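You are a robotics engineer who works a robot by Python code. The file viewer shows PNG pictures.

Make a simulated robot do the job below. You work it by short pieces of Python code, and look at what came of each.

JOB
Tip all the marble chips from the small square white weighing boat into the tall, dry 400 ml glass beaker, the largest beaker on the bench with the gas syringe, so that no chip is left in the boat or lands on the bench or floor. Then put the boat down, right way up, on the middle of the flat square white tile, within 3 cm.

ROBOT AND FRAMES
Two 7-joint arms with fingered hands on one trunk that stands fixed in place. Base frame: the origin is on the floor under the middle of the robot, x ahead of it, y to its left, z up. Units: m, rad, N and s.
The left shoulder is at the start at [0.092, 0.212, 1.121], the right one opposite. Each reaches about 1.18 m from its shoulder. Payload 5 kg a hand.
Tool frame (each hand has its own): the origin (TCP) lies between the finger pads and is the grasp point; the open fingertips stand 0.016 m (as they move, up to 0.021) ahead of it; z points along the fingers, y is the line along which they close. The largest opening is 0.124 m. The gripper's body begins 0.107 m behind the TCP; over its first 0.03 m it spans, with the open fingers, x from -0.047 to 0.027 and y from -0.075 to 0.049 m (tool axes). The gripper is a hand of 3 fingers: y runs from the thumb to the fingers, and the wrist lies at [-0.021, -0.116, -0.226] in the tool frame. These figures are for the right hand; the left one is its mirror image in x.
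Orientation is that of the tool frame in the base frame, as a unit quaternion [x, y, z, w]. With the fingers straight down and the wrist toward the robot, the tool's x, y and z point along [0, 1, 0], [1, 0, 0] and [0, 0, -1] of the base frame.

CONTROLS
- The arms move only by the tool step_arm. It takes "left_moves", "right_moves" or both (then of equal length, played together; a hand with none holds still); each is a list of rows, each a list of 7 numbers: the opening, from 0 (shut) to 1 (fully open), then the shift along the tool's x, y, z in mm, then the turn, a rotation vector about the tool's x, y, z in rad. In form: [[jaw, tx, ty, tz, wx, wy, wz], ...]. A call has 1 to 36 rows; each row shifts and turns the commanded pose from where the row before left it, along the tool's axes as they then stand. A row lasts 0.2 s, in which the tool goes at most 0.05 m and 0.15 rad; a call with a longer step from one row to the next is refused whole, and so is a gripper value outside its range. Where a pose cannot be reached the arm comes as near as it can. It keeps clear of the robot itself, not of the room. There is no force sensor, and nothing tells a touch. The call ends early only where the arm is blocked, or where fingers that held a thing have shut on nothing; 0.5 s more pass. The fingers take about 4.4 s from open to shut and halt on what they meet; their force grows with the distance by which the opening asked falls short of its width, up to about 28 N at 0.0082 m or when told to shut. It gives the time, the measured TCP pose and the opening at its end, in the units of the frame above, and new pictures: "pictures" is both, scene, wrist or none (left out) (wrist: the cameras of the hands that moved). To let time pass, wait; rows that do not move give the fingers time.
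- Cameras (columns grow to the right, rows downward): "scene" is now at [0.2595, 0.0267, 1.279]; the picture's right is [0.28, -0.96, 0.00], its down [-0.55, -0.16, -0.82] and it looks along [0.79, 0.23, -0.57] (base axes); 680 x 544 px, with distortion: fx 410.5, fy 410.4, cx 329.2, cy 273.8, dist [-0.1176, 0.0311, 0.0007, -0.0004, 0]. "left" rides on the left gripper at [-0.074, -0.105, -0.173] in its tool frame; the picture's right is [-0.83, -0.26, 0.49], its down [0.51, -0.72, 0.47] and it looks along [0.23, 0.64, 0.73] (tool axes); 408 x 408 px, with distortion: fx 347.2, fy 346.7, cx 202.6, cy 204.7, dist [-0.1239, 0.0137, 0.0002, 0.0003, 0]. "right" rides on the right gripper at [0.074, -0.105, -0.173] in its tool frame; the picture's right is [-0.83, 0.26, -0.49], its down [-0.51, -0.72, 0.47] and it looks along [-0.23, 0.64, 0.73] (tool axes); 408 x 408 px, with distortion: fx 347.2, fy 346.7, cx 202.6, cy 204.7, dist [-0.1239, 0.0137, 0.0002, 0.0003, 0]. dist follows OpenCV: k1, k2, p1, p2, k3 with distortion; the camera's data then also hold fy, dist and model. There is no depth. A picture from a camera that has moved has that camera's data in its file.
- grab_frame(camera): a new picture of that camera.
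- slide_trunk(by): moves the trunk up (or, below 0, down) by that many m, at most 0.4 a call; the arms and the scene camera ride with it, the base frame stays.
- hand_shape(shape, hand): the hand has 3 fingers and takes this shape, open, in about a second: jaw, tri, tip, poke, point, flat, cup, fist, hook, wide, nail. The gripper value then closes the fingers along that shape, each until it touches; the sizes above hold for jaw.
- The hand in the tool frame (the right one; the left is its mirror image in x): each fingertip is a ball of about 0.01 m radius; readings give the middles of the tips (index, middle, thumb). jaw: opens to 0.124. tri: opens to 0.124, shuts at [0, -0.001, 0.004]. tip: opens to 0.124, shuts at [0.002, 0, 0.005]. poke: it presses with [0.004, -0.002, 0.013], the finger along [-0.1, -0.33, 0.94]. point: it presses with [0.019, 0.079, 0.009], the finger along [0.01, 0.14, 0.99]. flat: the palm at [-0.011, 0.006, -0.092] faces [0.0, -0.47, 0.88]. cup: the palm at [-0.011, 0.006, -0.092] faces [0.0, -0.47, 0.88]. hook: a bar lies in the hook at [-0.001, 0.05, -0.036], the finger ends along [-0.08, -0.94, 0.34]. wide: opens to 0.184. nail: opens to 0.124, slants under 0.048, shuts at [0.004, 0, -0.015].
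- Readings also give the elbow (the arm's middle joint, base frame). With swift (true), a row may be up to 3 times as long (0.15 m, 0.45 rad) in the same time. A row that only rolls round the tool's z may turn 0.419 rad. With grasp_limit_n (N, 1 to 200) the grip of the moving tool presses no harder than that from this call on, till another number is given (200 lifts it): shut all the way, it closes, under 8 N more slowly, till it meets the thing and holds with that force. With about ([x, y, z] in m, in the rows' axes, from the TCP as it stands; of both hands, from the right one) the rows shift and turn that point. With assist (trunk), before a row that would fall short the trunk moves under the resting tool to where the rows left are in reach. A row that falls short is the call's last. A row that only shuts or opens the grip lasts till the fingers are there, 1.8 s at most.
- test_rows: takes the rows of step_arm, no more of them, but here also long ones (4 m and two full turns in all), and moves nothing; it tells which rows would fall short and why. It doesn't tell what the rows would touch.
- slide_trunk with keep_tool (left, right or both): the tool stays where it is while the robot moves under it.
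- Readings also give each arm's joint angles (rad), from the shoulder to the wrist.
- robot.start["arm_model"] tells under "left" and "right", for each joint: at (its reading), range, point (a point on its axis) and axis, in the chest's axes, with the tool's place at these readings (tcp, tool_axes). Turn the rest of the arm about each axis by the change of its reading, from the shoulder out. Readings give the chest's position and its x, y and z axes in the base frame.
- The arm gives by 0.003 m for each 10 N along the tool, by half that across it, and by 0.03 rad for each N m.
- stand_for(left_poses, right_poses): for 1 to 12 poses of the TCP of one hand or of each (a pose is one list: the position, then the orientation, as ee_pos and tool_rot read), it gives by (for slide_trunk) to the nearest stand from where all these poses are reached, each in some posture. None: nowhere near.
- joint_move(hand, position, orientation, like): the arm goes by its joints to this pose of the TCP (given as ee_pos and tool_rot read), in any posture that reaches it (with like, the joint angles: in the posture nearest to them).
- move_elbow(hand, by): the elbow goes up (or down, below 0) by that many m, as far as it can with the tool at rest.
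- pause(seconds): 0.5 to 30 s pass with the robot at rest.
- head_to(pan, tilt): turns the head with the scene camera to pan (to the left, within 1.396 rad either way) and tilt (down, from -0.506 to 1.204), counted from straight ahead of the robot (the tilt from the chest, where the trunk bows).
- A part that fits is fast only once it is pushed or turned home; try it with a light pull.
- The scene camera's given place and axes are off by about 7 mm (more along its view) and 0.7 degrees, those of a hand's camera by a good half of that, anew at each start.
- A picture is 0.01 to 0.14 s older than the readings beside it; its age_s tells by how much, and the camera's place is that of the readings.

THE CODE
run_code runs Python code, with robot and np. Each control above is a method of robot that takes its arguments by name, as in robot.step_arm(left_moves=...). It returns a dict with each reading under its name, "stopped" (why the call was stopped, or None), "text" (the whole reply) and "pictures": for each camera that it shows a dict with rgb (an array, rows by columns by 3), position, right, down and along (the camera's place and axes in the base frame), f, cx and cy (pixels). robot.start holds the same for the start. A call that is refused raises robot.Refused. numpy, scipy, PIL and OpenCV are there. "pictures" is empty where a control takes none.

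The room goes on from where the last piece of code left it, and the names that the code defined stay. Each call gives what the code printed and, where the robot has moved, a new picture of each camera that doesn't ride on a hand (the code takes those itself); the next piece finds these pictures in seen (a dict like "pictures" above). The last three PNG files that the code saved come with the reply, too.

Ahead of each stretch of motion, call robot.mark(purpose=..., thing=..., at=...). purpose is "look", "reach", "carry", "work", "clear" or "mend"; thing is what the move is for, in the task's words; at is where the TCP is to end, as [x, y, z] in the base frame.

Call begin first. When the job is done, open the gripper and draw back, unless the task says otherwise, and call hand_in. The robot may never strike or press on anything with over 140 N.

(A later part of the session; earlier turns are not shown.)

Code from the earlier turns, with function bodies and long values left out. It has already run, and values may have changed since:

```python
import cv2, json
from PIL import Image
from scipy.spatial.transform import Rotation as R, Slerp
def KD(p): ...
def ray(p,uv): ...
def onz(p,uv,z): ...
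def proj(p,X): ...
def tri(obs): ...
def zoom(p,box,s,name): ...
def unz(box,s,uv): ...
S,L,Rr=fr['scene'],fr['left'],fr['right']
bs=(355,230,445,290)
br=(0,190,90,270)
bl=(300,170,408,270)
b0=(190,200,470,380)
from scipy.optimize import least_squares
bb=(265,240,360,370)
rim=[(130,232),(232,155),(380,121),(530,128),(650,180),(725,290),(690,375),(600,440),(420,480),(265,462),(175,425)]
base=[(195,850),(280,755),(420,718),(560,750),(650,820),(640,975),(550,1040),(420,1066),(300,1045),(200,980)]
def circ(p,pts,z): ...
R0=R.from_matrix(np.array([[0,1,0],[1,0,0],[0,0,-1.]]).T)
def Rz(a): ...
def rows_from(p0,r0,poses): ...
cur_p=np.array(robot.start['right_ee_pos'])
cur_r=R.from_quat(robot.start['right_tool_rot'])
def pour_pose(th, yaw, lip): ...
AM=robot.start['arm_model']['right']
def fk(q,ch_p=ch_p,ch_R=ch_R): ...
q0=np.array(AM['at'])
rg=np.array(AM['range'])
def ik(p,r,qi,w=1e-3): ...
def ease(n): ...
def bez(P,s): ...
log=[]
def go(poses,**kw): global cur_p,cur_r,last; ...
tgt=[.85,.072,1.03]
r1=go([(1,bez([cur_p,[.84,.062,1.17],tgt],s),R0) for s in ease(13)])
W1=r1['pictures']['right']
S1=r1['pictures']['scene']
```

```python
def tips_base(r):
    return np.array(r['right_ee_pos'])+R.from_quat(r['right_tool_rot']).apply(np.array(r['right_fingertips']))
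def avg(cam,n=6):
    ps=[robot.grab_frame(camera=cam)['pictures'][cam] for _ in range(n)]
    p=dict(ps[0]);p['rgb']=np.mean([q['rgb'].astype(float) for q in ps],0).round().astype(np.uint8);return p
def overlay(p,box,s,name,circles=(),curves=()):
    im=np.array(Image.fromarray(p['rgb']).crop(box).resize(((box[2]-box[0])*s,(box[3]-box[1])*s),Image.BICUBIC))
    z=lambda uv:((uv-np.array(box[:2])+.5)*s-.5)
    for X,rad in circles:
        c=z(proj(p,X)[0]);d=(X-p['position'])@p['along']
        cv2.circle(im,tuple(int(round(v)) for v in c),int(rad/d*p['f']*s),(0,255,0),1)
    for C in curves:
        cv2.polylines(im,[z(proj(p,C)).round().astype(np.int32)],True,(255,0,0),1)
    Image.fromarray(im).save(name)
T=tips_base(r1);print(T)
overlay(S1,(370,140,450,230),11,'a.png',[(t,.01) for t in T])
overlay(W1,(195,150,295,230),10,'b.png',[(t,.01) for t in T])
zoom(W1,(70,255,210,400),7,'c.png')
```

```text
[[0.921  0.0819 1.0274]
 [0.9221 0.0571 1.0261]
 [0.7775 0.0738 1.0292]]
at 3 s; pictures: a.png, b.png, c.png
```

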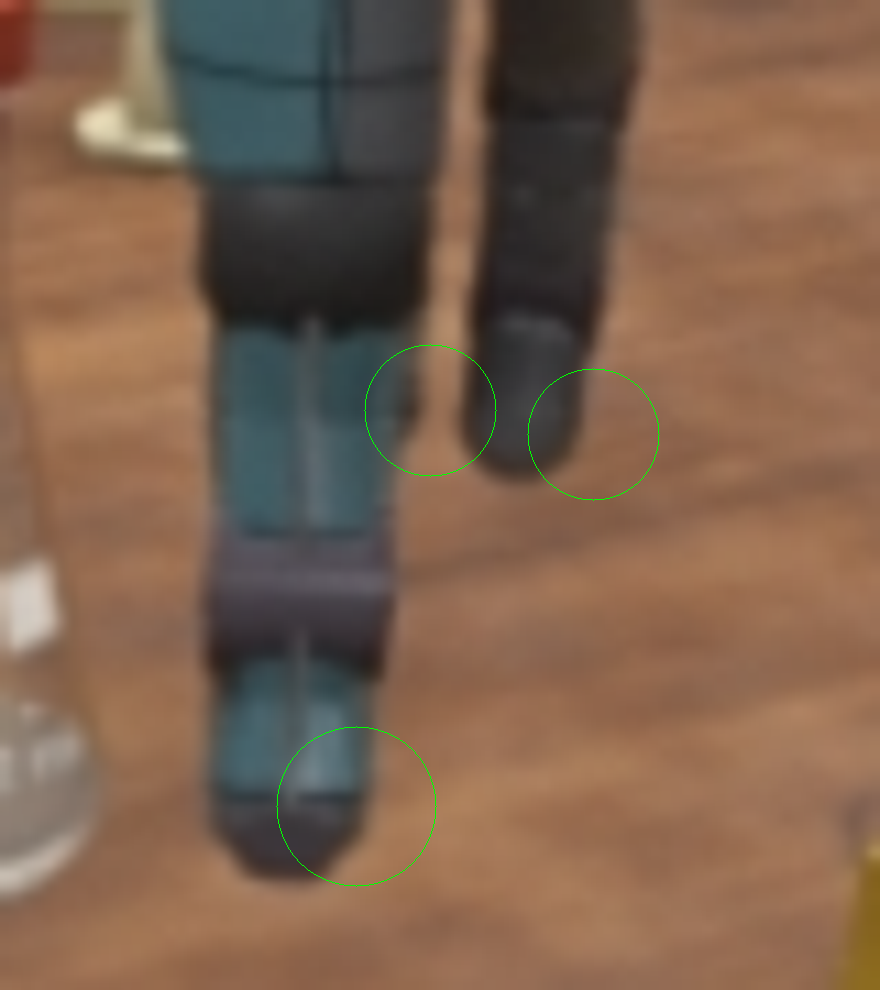

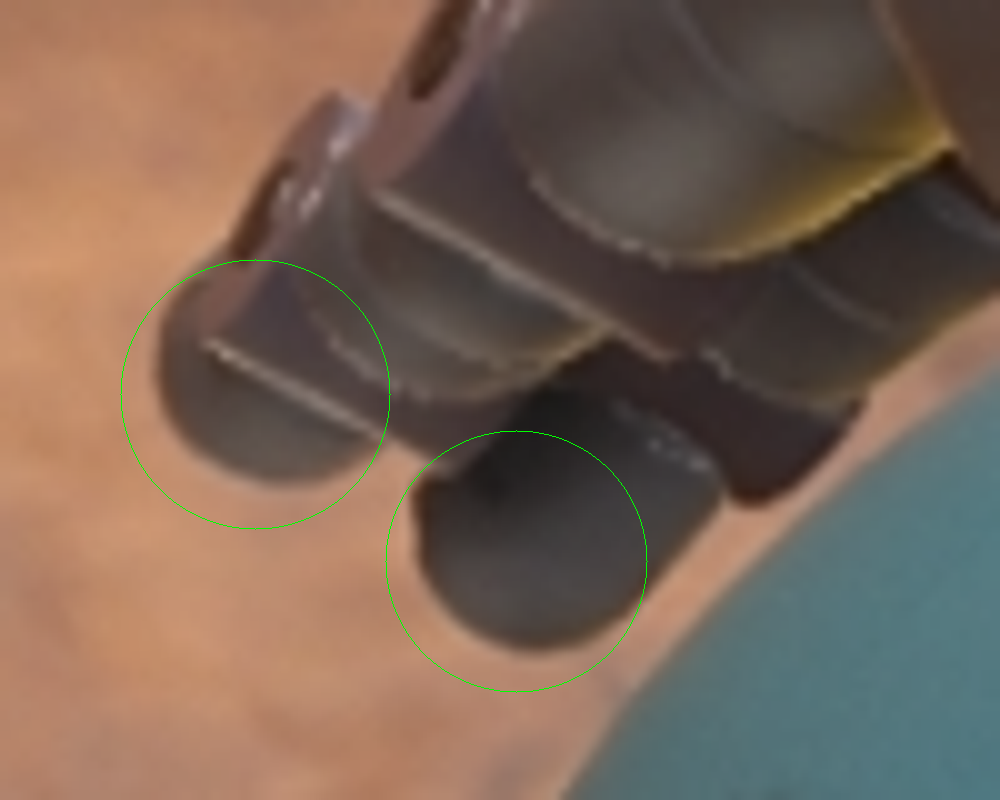

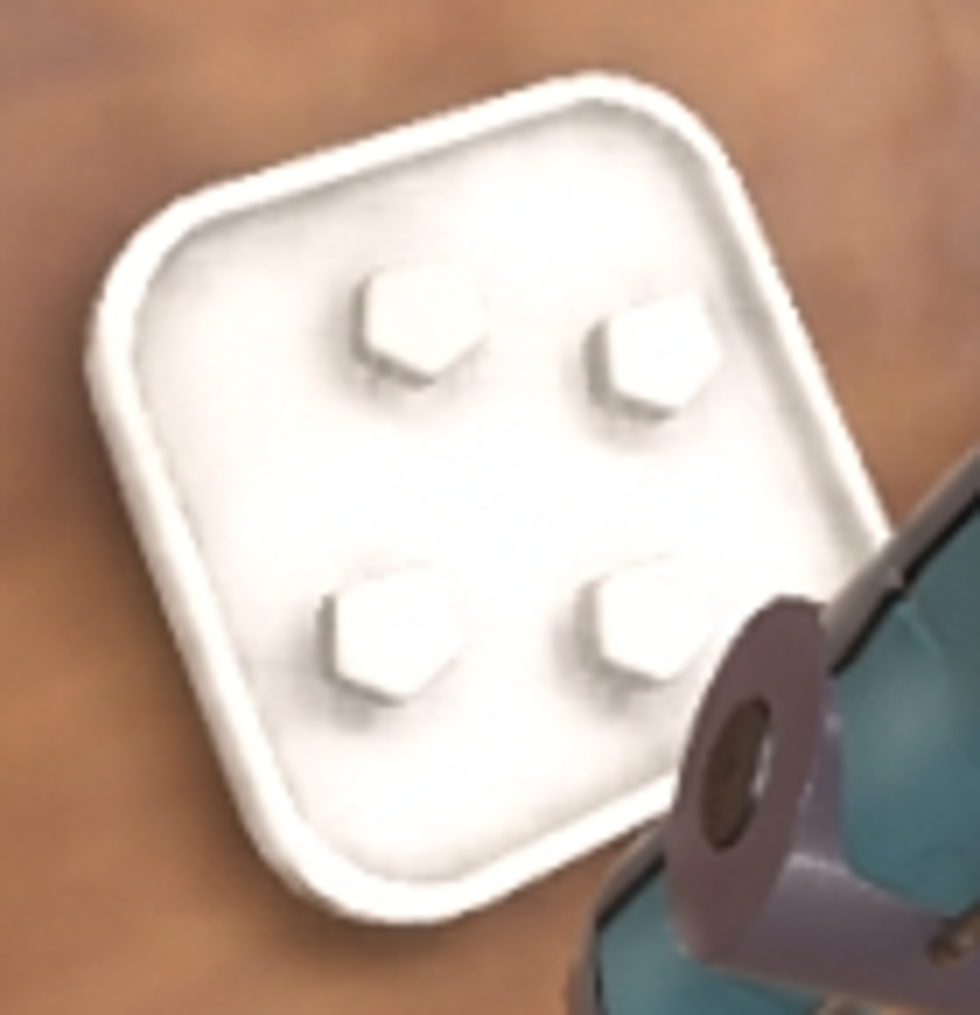

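```python
def corr(p,e):
    M=np.array([p['right'],p['down'],p['along']]).T
    U,_,Vt=np.linalg.svd(M);M=U@Vt
    q=dict(p);q['position']=p['position']+M@e[:3];M2=M@R.from_rotvec(e[3:]).as_matrix()
    q['right'],q['down'],q['along']=M2.T;return q
def ortho(p,z,x0,x1,y0,y1,res):
    xs=np.arange(x1,x0,-res);ys=np.arange(y1,y0,-res)
    X,Y=np.meshgrid(xs,ys,indexing='ij');P=np.c_[X.ravel(),Y.ravel(),np.full(X.size,z)]
    Xc=(P-p['position'])@np.array([p['right'],p['down'],p['along']]).T
    x,y=Xc[:,0]/Xc[:,2],Xc[:,1]/Xc[:,2];r2=x*x+y*y;k=p['dist']
    g=1+k[0]*r2+k[1]*r2*r2
    u=p['f']*(x*g+2*k[2]*x*y+k[3]*(r2+2*x*x))+p['cx'];v=p['fy']*(y*g+k[2]*(r2+2*y*y)+2*k[3]*x*y)+p['cy']
    u[(Xc[:,2]<0)|(r2>1.6)]=-10
    return cv2.remap(p['rgb'],u.reshape(X.shape).astype(np.float32),v.reshape(X.shape).astype(np.float32),cv2.INTER_CUBIC),xs,ys
def match(pa,pb,z=.9,res=.0015,h=20,sr=16,thr=.8):
    A,xs,ys=ortho(pa,z,.55,1.45,-.35,.55,res);B,_,_=ortho(pb,z,.55,1.45,-.35,.55,res)
    def wood(I):
        I=I.astype(float);return (I[...,0]>I[...,2]*1.25)&(I[...,0]>80)&(I[...,0]<I[...,1]*1.9)&(I[...,0]>I[...,1]*1.15)
    def hp(I):
        g=np.log(I.astype(np.float32).mean(2)+5);return cv2.GaussianBlur(g,(0,0),1.3)-cv2.GaussianBlur(g,(0,0),6)
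    ma,mb=wood(A),wood(B);a,b=hp(A),hp(B);out=[]
    for i in range(h+sr,len(xs)-h-sr-1,16):
        for j in range(h+sr,len(ys)-h-sr-1,16):
            if not(ma[i-h-6:i+h+7,j-h-6:j+h+7].mean()>.995 and mb[i-h-6:i+h+7,j-h-6:j+h+7].mean()>.995):continue
            c=cv2.matchTemplate(b[i-h-sr:i+h+sr+1,j-h-sr:j+h+sr+1],a[i-h:i+h+1,j-h:j+h+1],cv2.TM_CCOEFF_NORMED)
            m,n=np.unravel_index(c.argmax(),c.shape)
            if c[m,n]<thr or min(m,n)==0 or max(m,n)==2*sr:continue
            g=np.array([c[m+1,n]-c[m-1,n],c[m,n+1]-c[m,n-1]])/2
            hx=(c[m+1,n+1]+c[m-1,n-1]-c[m+1,n-1]-c[m-1,n+1])/4
            H=np.array([[c[m+1,n]+c[m-1,n]-2*c[m,n],hx],[hx,c[m,n+1]+c[m,n-1]-2*c[m,n]]])
            d=np.clip(-np.linalg.solve(H,g),-1,1)+[m-sr,n-sr]
            out.append((proj(pa,[xs[i],ys[j],z])[0],proj(pb,[xs[i]-d[0]*res,ys[j]-d[1]*res,z])[0]))
    return np.array(out)
views={'S':(S,0),'L':(L,1),'R0':(Rr,2),'W1':(W1,2),'S1':(S1,0)}
pairs={}
for a,b in [('S','L'),('S','R0'),('R0','W1'),('L','W1'),('S','W1'),('L','R0')]:
    m=match(views[a][0],views[b][0]);print(a,b,len(m))
    if len(m):pairs[a,b]=m
bw=(70,255)
pts=[[('S',unz(bs,12,a)),('R0',unz(br,12,b)),('W1',unz(bw,7,c))] for a,b,c in [((395,258),(402,350),(423,317)),((620,255),(625,402),(662,352)),((442,405),(335,592),(397,632)),((668,385),(578,610),(652,620))]]
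known=[('S1',T[1],unz((370,140),11,(521,421))),('S1',T[2],unz((370,140),11,(288,803))),('W1',T[0],unz((195,150),10,(278,367))),('W1',T[1],unz((195,150),10,(535,535)))]
def onzN(p,uv,z):
    K,D=KD(p);xy=cv2.undistortPointsIter(np.ascontiguousarray(uv,float).reshape(-1,1,2),K,D,None,None,(3,30,1e-10))[:,0]
    d=xy[:,:1]*p['right']+xy[:,1:]*p['down']+p['along'];return p['position']+d*((z-p['position'][2])/d[:,2:])
def BA():
    names=list(views)
    def cams(x): return {k:corr(views[k][0],x[6*views[k][1]:6*views[k][1]+6]+x[19+6*i:25+6*i]) for i,k in enumerate(names)}
    def f(x):
        C=cams(x);r=[]
        for (a,b),m in pairs.items():
            r.append(((proj(C[b],onzN(C[a],m[:,0],x[18]))-m[:,1])/1.0).ravel())
        for ob in pts:
            X,_=tri([(C[k],u) for k,u in ob]);r+=[(proj(C[k],X)[0]-u)/.6 for k,u in ob]
        for k,X,u in known:r.append((proj(C[k],X)[0]-u)/.7)
        r.append(x[:18]/np.array([.004,.004,.007,.007,.007,.007]+[.0025,.0025,.004,.004,.004,.004]*2))
        r.append(x[19:]/np.tile([.0003]*3+[.0007]*3,len(names)))
        return np.concatenate(r)
    x0=np.zeros(19+6*len(names));x0[18]=.9
    s=least_squares(f,x0,loss='soft_l1',x_scale=.003)
    sd=np.sqrt(np.diag(np.linalg.inv(s.jac.T@s.jac)))
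    print(s.x[:18].reshape(3,6),'bench',s.x[18],'+-',sd[18],'med res',np.median(np.abs(s.fun)))
    return s.x,cams(s.x)
xe,C=BA()
for ob in pts:print(tri([(C[k],u) for k,u in ob]))
```

```text
S L 109
S R0 197
R0 W1 61
L W1 35
S W1 57
L R0 121
[[ 0.0027 -0.0024 -0.0073 -0.0071  0.0083  0.003 ]
 [ 0.0044 -0.0006 -0.004   0.0051  0.0035  0.001 ]
 [-0.0015  0.0009  0.0008 -0.0036  0.0006  0.0033]] bench 0.9007991107244337 +- 0.001513988750470731 med res 0.05821667657824037
(array([0.8575, 0.0882, 0.9142]), [0.0004, 0.0004, 0.0001])
(array([0.8675, 0.0577, 0.9143]), [0.0001, 0.0001, 0.0001])
(array([0.8211, 0.0762, 0.9144]), [0.0002, 0.0004, 0.0002])
(array([0.8357, 0.047 , 0.914 ]), [0.0001, 0.0002, 0.0002])
at 3 s; pictures: none, as the robot has not moved
```

```python
def sdf(P,b):
    c,s=np.cos(b[3]),np.sin(b[3]);d=P[:,:2]-b[:2]
    q=np.abs(np.c_[d[:,0]*c+d[:,1]*s,-d[:,0]*s+d[:,1]*c])-(b[4]-b[5])
    return np.linalg.norm(np.maximum(q,0),axis=1)+np.minimum(q.max(1),0)-b[5]
def rsq(b,dz=0,off=0):
    o=[]
    for k in range(4):
        a0=k*np.pi/2;cc=(b[4]-b[5])*np.sqrt(2)*np.array([np.cos(a0+np.pi/4+b[3]),np.sin(a0+np.pi/4+b[3])])
        for a in np.linspace(a0,a0+np.pi/2,11):o.append([*(b[:2]+cc+(b[5]+off)*np.array([np.cos(a+b[3]),np.sin(a+b[3])])),b[2]+dz])
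    return np.array(o)
# centre line of the rim
ob={'W1':[unz(bw,7,u) for u in [(200,213),(300,180),(400,148),(500,114),(595,86),(665,108),(720,170),(790,340),(860,505),(640,800),(540,855),(410,898),(335,872),(285,815),(215,640),(160,490),(118,345),(140,268)]],
'R0':[unz(br,12,u) for u in [(230,246),(400,218),(590,190),(680,212),(730,275),(780,440),(828,600),(805,675),(740,715),(560,757),(350,802),(260,778),(208,715),(160,550),(118,370),(145,290)]],
'S':[unz(bs,12,u) for u in [(145,295),(190,240),(330,193),(470,148),(540,140),(620,162),(760,260),(875,342),(897,385),(860,428),(720,485),(590,535),(500,550),(410,525),(280,432),(170,348)]]}
def fitboat(ob,C):
    f=lambda b:np.concatenate([sdf(onzN(C[k],np.array(u),b[2]),b) for k,u in ob.items()])
    s=least_squares(f,[.85,.07,.912,np.pi/4,.045,.018]);print(s.x,np.degrees(s.x[3]),s.fun.std());return s.x
B=fitboat(ob,C)
print('outer diag',2*((B[4]-B[5])*2**.5+B[5]+.0017))
overlay(C['W1'],(70,255,210,400),7,'a.png',curves=[rsq(B,0,.0017),rsq(B,0,-.0017)])
overlay(C['S'],bs,12,'b.png',curves=[rsq(B,0,.0017),rsq(B,.9005-B[2],-.003)])
print('beaker base',circ(C['S'],[unz(bb,9,u) for u in base],.902))
for z in [1.005,1.01,1.015]: print(z,circ(C['S'],[unz(bb,9,u) for u in rim],z))
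for a,b in [((101,347),(110,556)),((431,301),(402,104)),((109,557),(640,821))]:
    print('tile',tri([(C['S'],unz(b0,5,a)),(C['L'],unz(bl,9,b))]))
```

```text
[0.847  0.0691 0.9115 0.8036 0.0432 0.0189] 46.04086383647018 0.0005966807641663024
outer diag 0.11004368450139297
beaker base (array([0.6319, 0.1527, 0.0365]), np.float64(0.0011390861740764036))
1.005 (array([0.6385, 0.1541, 0.0418]), np.float64(0.0007688835408804148))
1.01 (array([0.6317, 0.1518, 0.0411]), np.float64(0.0007551579810032363))
1.015 (array([0.6249, 0.1494, 0.0403]), np.float64(0.0007414324211255374))
tile (array([0.7344, 0.3618, 0.9066]), [0.0002, 0.0002])
tile (array([0.7898, 0.267 , 0.9067]), [0.0001, 0.0001])
tile (array([0.64  , 0.3069, 0.9056]), [0.0002, 0.0002])
at 3 s; pictures: a.png, b.png
```

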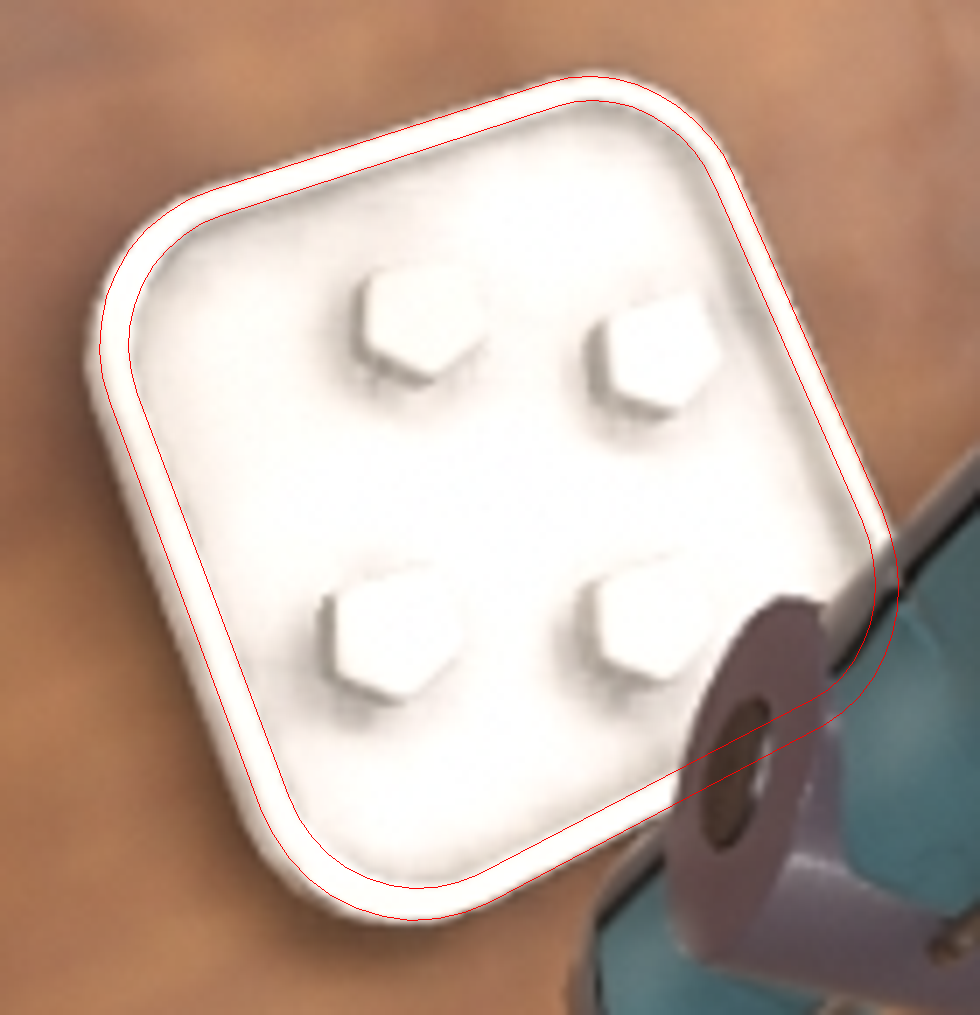

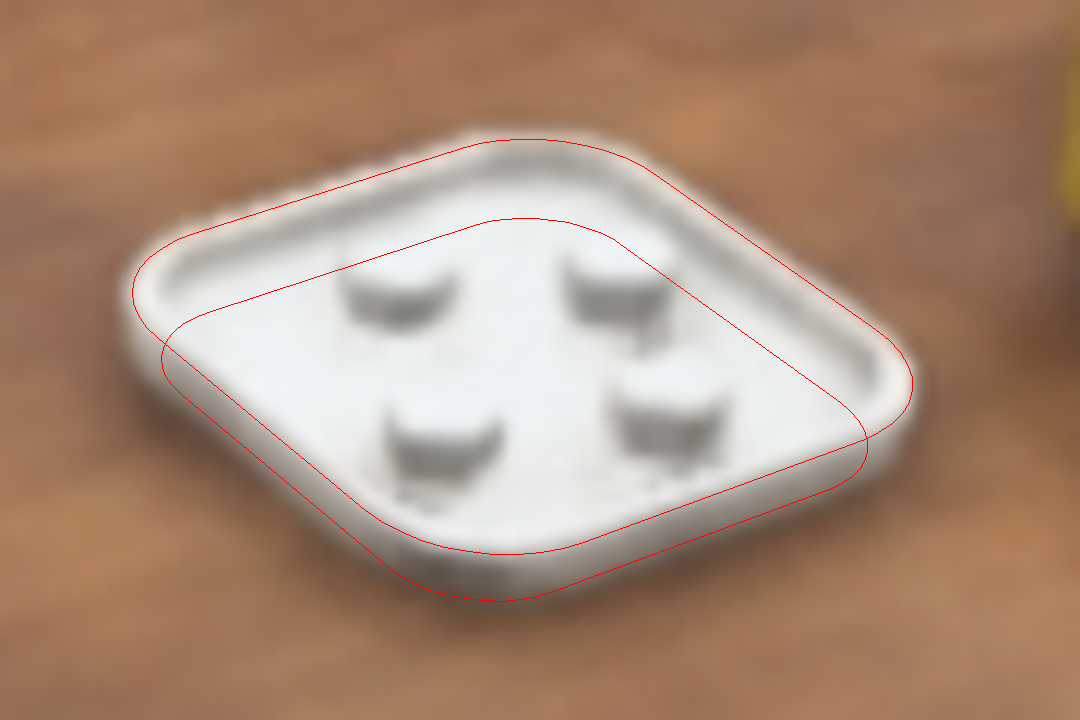

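```python
Rg=Rz(2.9)*R.from_rotvec([np.radians(-2),np.radians(-.6),0])*R0
tp=np.array(r1['right_fingertips'])
print('tip bottoms',Rg.apply(tp)[:,2]-[.009,.009,.01])
g=np.array([.8455,.0700,.9178])
sl=Slerp([0,1],R.concatenate([cur_r,Rg]))
robot.mark(purpose='reach',thing='weighing boat',at=g.tolist())
r2=go([(1,bez([cur_p,g+[0,0,.05],g],s),sl(min(1,s*1.4))) for s in ease(9)])
W2=r2['pictures']['right'];S2=r2['pictures']['scene']
print(tips_base(r2))
overlay(corr(W2,xe[12:18]),(0,0,408,408),3,'a.png',curves=[rsq(B,0,.0017)])
overlay(corr(S2,xe[:6]),(350,210,450,300),11,'b.png',[(t,.01) for t in tips_base(r2)])
```

```text
tip bottoms [-0.0125 -0.0129 -0.0127]
stopped None t 5.3
cmd [0.8455 0.07   0.9178] meas [0.8458, 0.0702, 0.9185] rot err [ 0.0021  0.0015 -0.0025]
w 0.1237 tips [[0.0089, 0.0713, 0.0039], [-0.0159, 0.0724, 0.0052], [0.0008, -0.0722, 0.0019]] q [2.15, 0.375, -1.499, 1.613, -2.206, 1.419, -1.936] elbow [0.5492, -0.3531, 1.1139] chest [0.0752, -0.0004, 1.1328]
[[0.9166 0.0824 0.915 ]
 [0.9189 0.0576 0.9145]
 [0.7737 0.0675 0.9159]]
at 5 s; pictures: scene, a.png, b.png
```

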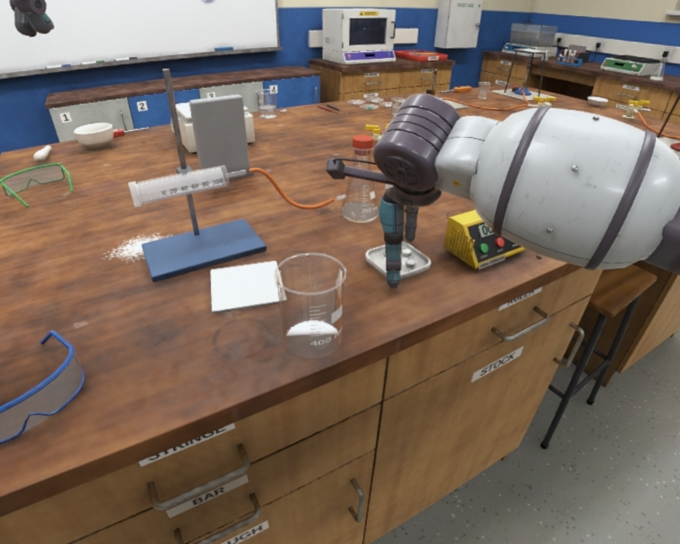

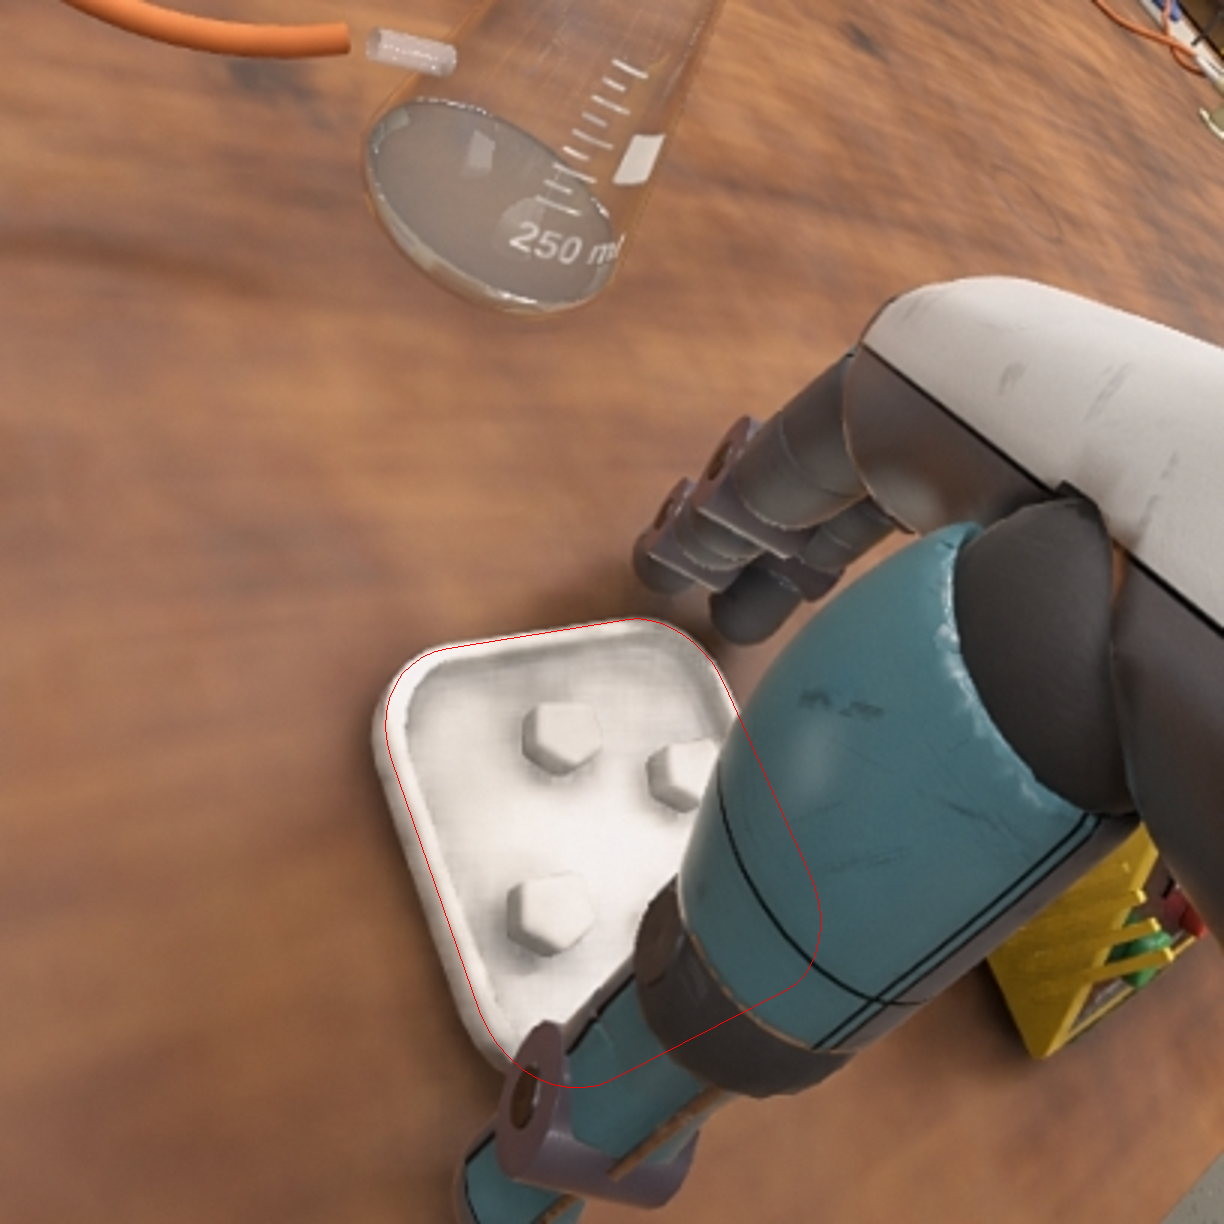

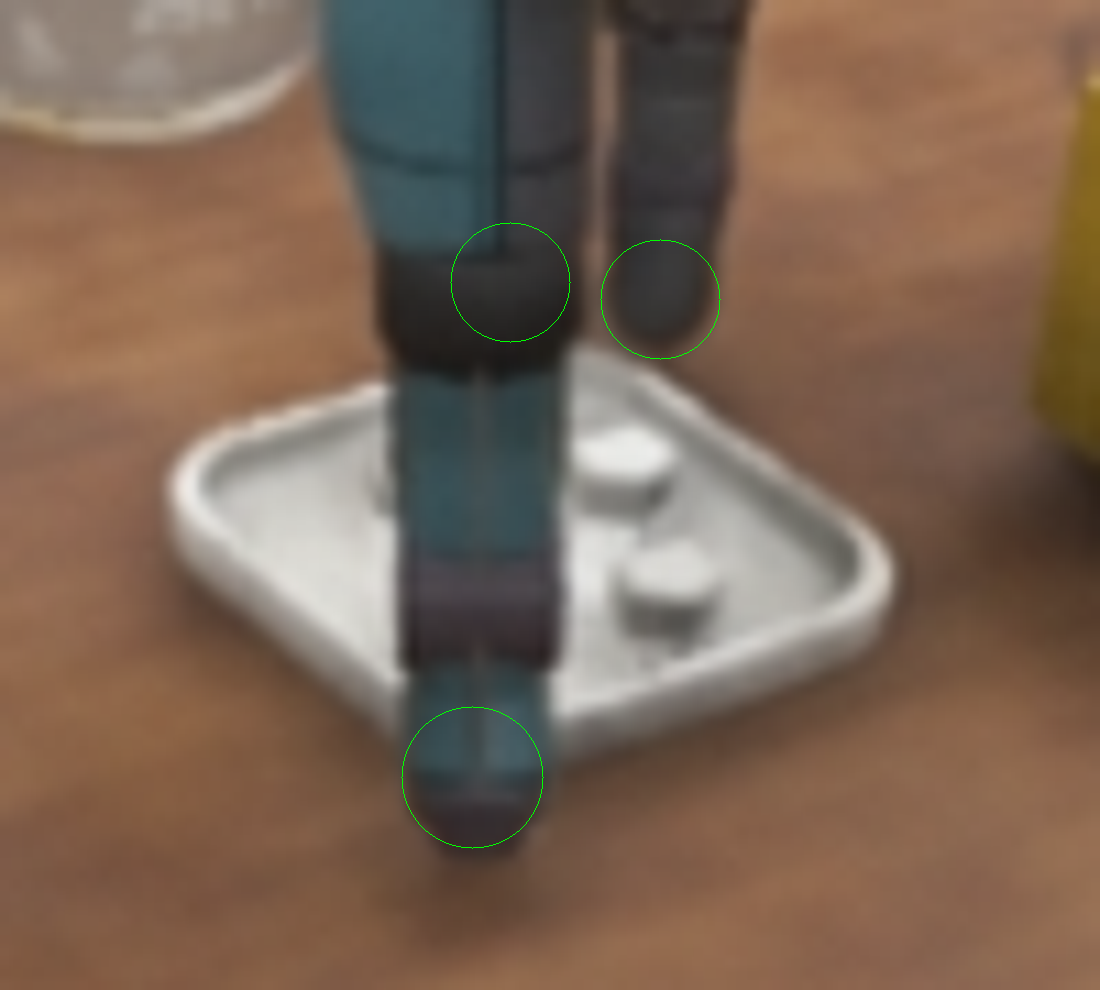

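```python
views['W2']=(W2,2);views['S2']=(S2,0)
for a,b in [('W1','W2'),('R0','W2'),('S','W2')]:
    m=match(views[a][0],views[b][0]);print(a,b,len(m))
    if len(m):pairs[a,b]=m
T2=tips_base(r2)
pts[0].append(('W2',unz((0,0),3,(568,733))));pts[2].append(('W2',unz((0,0),3,(557,911))))
known+=[('S2',T2[1],unz((350,210),11,(660,290))),('S2',T2[2],unz((350,210),11,(478,786)))]
xe,C=BA()
for o in pts:print(tri([(C[k],u) for k,u in o]))
ob['W2']=[unz((0,0),3,u) for u in [(450,655),(540,641),(630,626),(680,637),(712,672),(410,680),(397,730),(430,850),(480,990)]]
B=fitboat(ob,C)
print(fk(np.array(r2['right_joint angles']))[0])
print('gap',sdf(T2,B)-.0017-[.009,.009,.01])
```

```text
W1 W2 42
R0 W2 52
S W2 51
[[ 0.0022 -0.0025 -0.0073 -0.0073  0.0088  0.0036]
 [ 0.0036 -0.0006 -0.0039  0.0053  0.0042  0.0019]
 [-0.0015  0.0006  0.0006 -0.0043  0.0004  0.0038]] bench 0.9007044599780916 +- 0.0013425765252922238 med res 0.05638833109099295
(array([0.8574, 0.0884, 0.9141]), [0.0004, 0.0004, 0.0001, 0.0001])
(array([0.8674, 0.0578, 0.9142]), [0.0001, 0.0002, 0.0001])
(array([0.8211, 0.0765, 0.9141]), [0.0003, 0.0004, 0.0001, 0.0003])
(array([0.8356, 0.0471, 0.914 ]), [0.0001, 0.0002, 0.0002])
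[0.847  0.0692 0.9115 0.8015 0.0433 0.0189] 45.92356301023288 0.0005559346268982608
[0.8446 0.0709 0.9168]
gap [0.0078 0.0099 0.0083]
at 5 s; pictures: none, as the robot has not moved
```

```python
g2=np.array([.8452,.0705,.9148])
robot.mark(purpose='reach',thing='weighing boat',at=g2.tolist())
r3=go([(1,g2,Rg),(0,g2,Rg)],grasp_limit_n=7)
W3=r3['pictures']['right'];S3=r3['pictures']['scene']
print(r3['text'])
print(tips_base(r3))
overlay(corr(W3,xe[12:18]),(100,160,300,408),5,'a.png',curves=[rsq(B,0,.0017)])
overlay(corr(S3,xe[:6]),(350,210,450,300),11,'b.png',[(t,.01) for t in tips_base(r3)])
```

```text
stopped None t 6.6
cmd [0.8452 0.0705 0.9148] meas [0.8457, 0.0704, 0.9156] rot err [ 0.0035  0.0029 -0.0026]
w 0.1163 tips [[0.0094, 0.0674, 0.0047], [-0.0151, 0.0688, 0.0056], [-0.0007, -0.0675, 0.0051]] q [2.149, 0.375, -1.501, 1.611, -2.208, 1.417, -1.936] elbow [0.5496, -0.3537, 1.114] chest [0.075, -0.0004, 1.1328]
t: 6.6
left_ee_pos: [0.5444, 0.4398, 1.2794]
left_tool_rot: [0.708, 0.707, 0.0, 0.0]
left_grip_width: 0.1236
left_shape: jaw
left_fingertips: [[-0.0097, 0.0712, 0.0039], [0.0155, 0.0715, 0.0046], [0.0001, -0.0723, 0.002]]
left_joint angles: [2.135, 1.248, -0.52, 1.974, 1.531, -2.009, 0.607]
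left_elbow: [0.2625, 0.6601, 1.145]
right_ee_pos: [0.8457, 0.0704, 0.9156]
right_tool_rot: [0.69, 0.724, -0.008, 0.014]
right_grip_width: 0.1163
right_shape: jaw
right_fingertips: [[0.0094, 0.0674, 0.0047], [-0.0151, 0.0688, 0.0056], [-0.0007, -0.0675, 0.0051]]
right_joint angles: [2.149, 0.375, -1.501, 1.611, -2.208, 1.417, -1.936]
right_elbow: [0.5496, -0.3537, 1.114]
right joints allow a turn about the tool's z of: [2.443, -0.873]
trunk travel left (down, up): [-0.311, 0.252]
chest position: [0.075, -0.0004, 1.1328]
chest axes: [[0.8252, 0.0, -0.5648], [0.0, 1.0, 0.0], [0.5648, 0.0, 0.8252]]
head pan, tilt: [0.284, 0.604]
[[0.9126 0.0829 0.9111]
 [0.9152 0.0585 0.911 ]
 [0.7784 0.0663 0.91  ]]
at 7 s; pictures: scene, a.png, b.png
```

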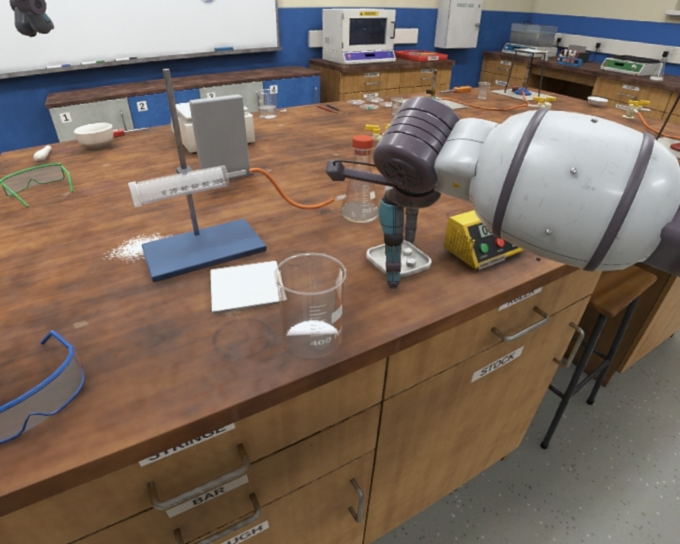

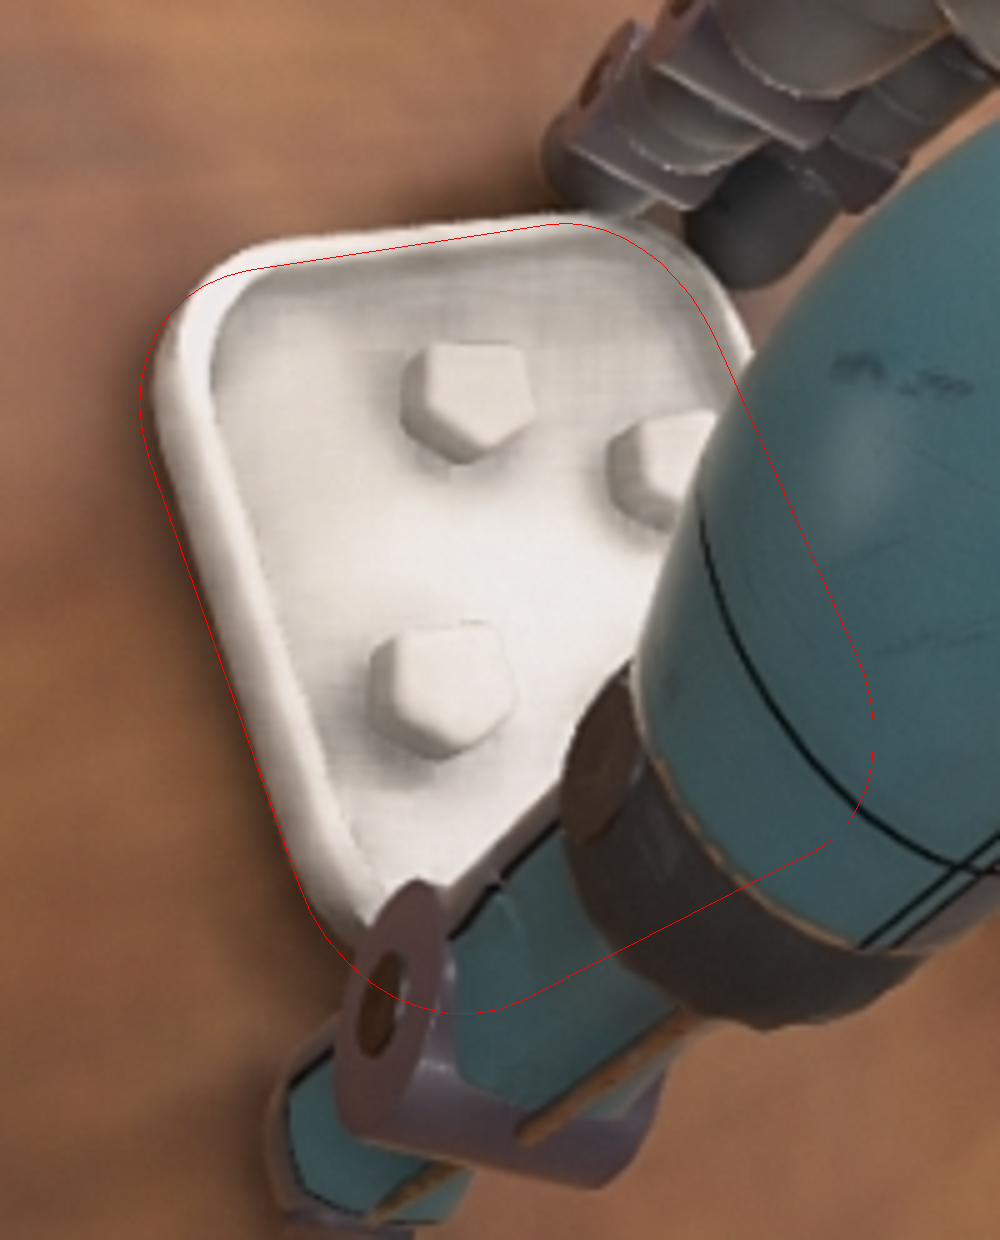

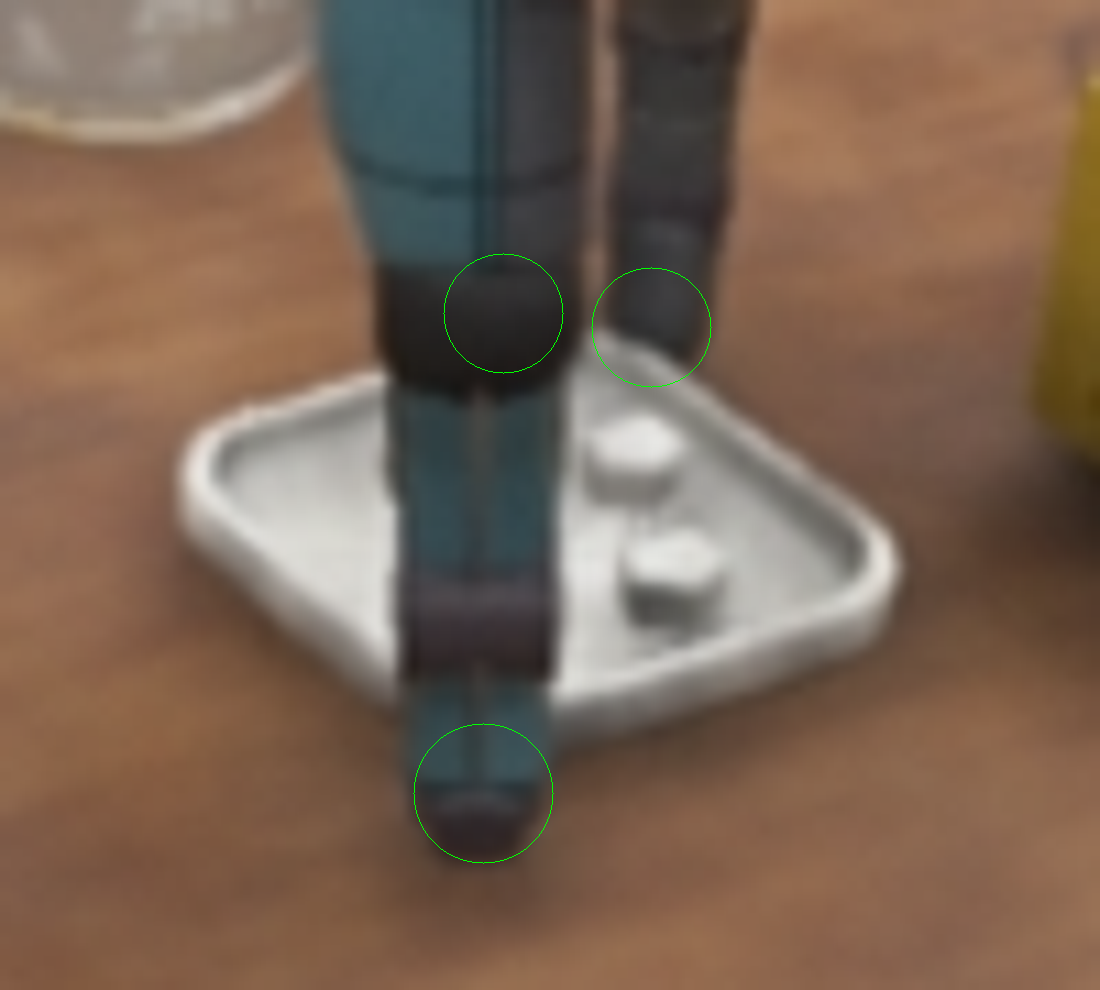

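```python
cS=lambda p:corr(p,xe[:6]);cW=lambda p:corr(p,xe[12:18])
f1=robot.grab_frame(camera='right');W3b=f1['pictures']['right'];print({k:v for k,v in f1.items() if k.startswith('right') or k=='t'})
f2=robot.grab_frame(camera='scene');S3b=f2['pictures']['scene']
f3=robot.grab_frame(camera='left');L3=f3['pictures']['left']
ob3={'W':[unz((100,160),5,u) for u in [(290,252),(420,240),(560,226),(640,232),(695,275),(735,350),(235,272),(200,340),(210,450),(265,620),(320,790)]],
'S':[unz((350,210),11,u) for u in [(197,470),(240,423),(370,385),(650,362),(760,442),(860,522),(882,560),(850,600),(700,655),(580,695),(370,635),(220,520)]]}
B3=fitboat(ob3,{'W':cW(W3),'S':cS(S3)})
T3=tips_base(r3)
print('gap round',sdf(T3,B3)-.0017-[.009,.009,.0103])
Bq=B3.copy();Bq[4]=.045;Bq[5]=0
print('gap square',sdf(T3,Bq)-[.009,.009,.0103])
print('tips in boat diag frame',Rz(45-np.degrees(B3[3])).apply(T3-B3[:3]))
overlay(cW(W3b),(100,160,300,408),5,'a.png',[(t,.0095) for t in T3],curves=[rsq(B3,0,.0017),rsq(Bq)])
overlay(cS(S3b),(350,210,450,300),11,'b.png',[(t,.0095) for t in T3],curves=[rsq(B3,0,.0017)])
overlay(corr(L3,xe[6:12]),(280,0,408,160),7,'c.png',[(t,.0095) for t in T3])
```

```text
{}
[0.8511 0.0684 0.9125 0.7739 0.043  0.0194] 44.34399439599243 0.0007248759219001731
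gap round [0.0017 0.0021 0.0082]
gap square [ 0.0001 -0.0021 -0.0007]
tips in boat diag frame [[ 0.0613  0.0152 -0.0014]
 [ 0.0642 -0.0092 -0.0015]
 [-0.0728 -0.003  -0.0025]]
at 7 s; pictures: a.png, b.png, c.png
```

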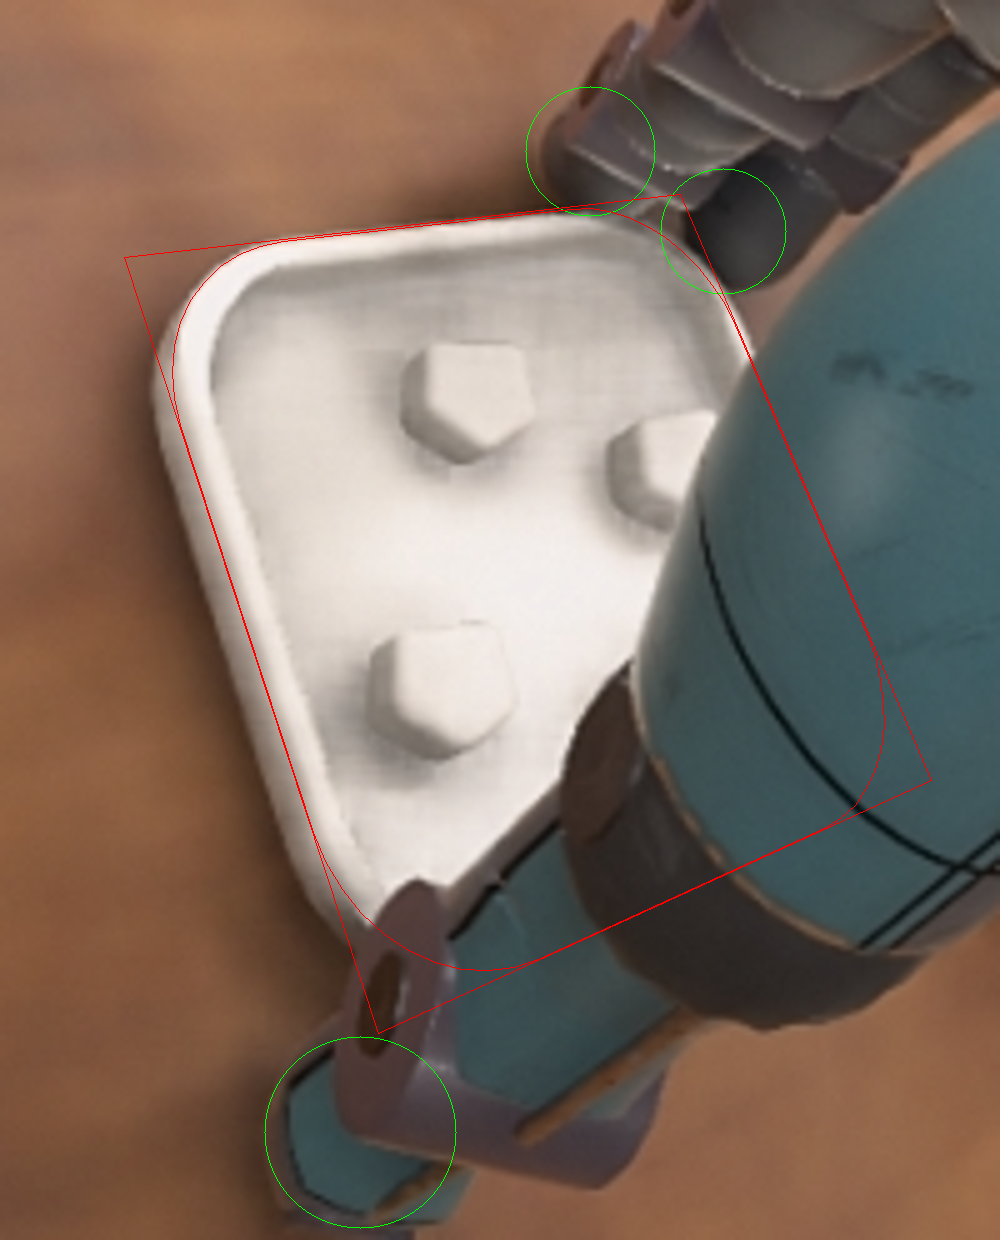

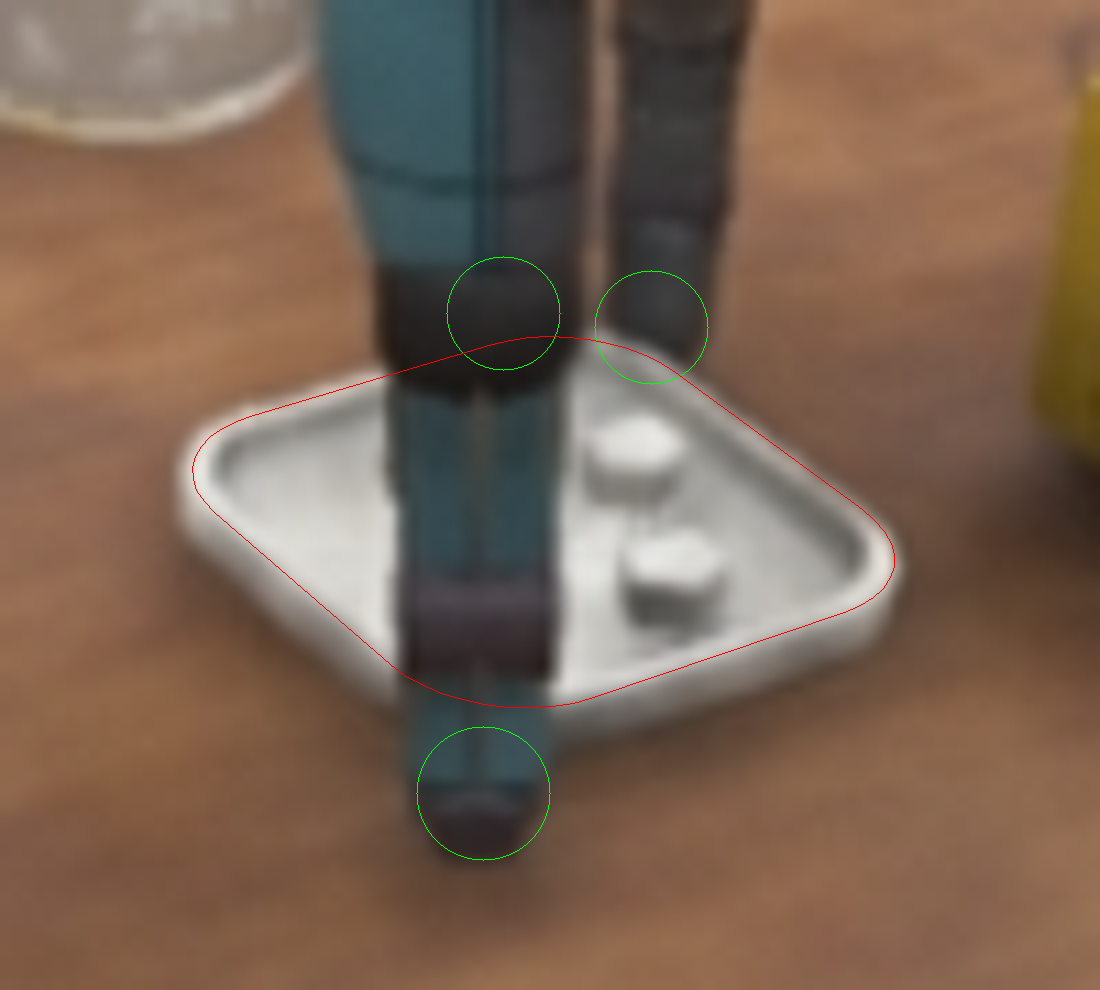

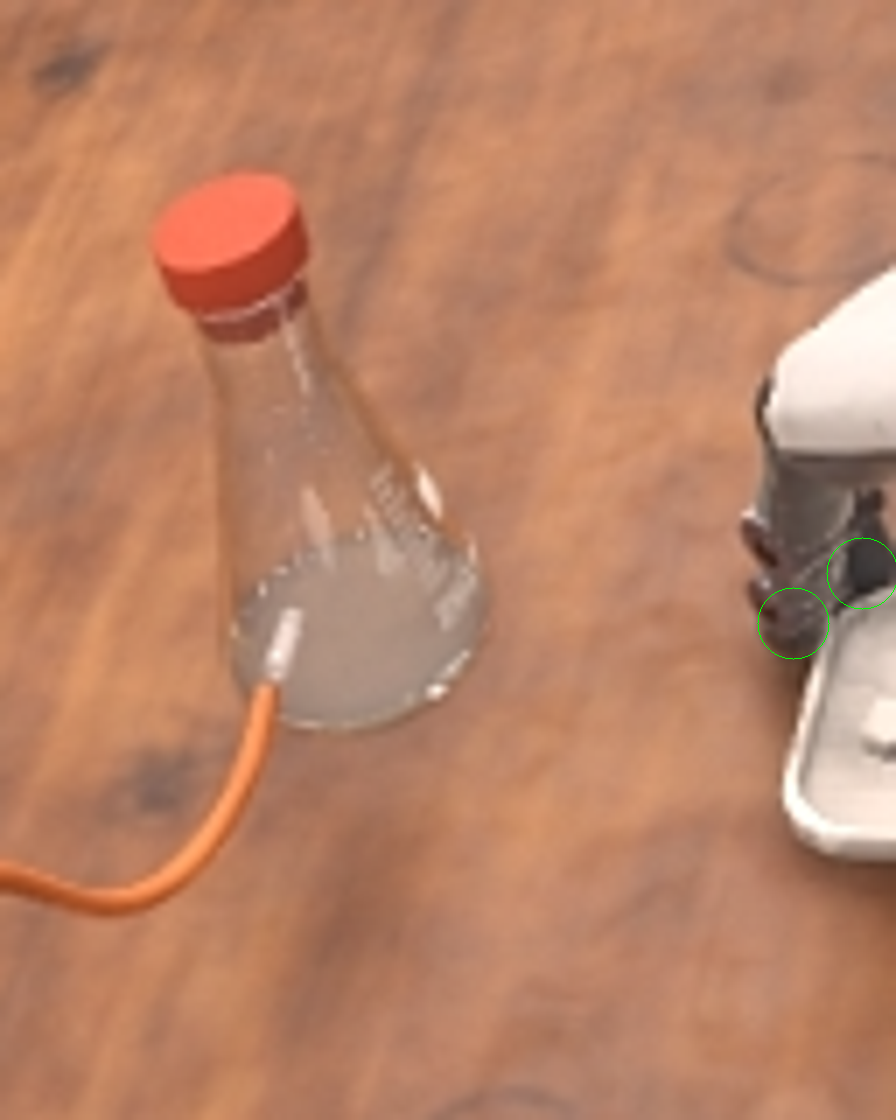

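```python
robot.mark(purpose='carry',thing='weighing boat',at=(g2+[0,0,.018]).tolist())
r4=go([(0,g2+[0,0,.018*s],Rg) for s in ease(4)])
W4=r4['pictures']['right'];S4=r4['pictures']['scene']
def pose(r):return np.array(r['right_ee_pos']),R.from_quat(r['right_tool_rot'])
p3,q3=pose(r3)
rimT=q3.inv().apply(rsq(B3,0,.0017)-p3);sqT=q3.inv().apply(rsq(Bq)-p3)
def inbase(r,X):p,q=pose(r);return p+q.apply(X)
overlay(cW(W4),(100,160,300,408),5,'a.png',curves=[inbase(r4,rimT)])
overlay(cS(S4),(350,200,450,290),11,'b.png',curves=[inbase(r4,rimT)])
```

```text
stopped None t 7.8
cmd [0.8452 0.0705 0.9328] meas [0.8444, 0.0715, 0.9343] rot err [ 0.0035  0.0029 -0.0026]
w 0.1159 tips [[0.0094, 0.0674, 0.0047], [-0.0151, 0.0688, 0.0056], [0.0008, -0.0653, 0.0033]] q [2.168, 0.374, -1.489, 1.611, -2.189, 1.433, -1.944] elbow [0.5512, -0.3541, 1.1227] chest [0.0752, -0.0004, 1.1328]
at 8 s; pictures: scene, a.png, b.png
```

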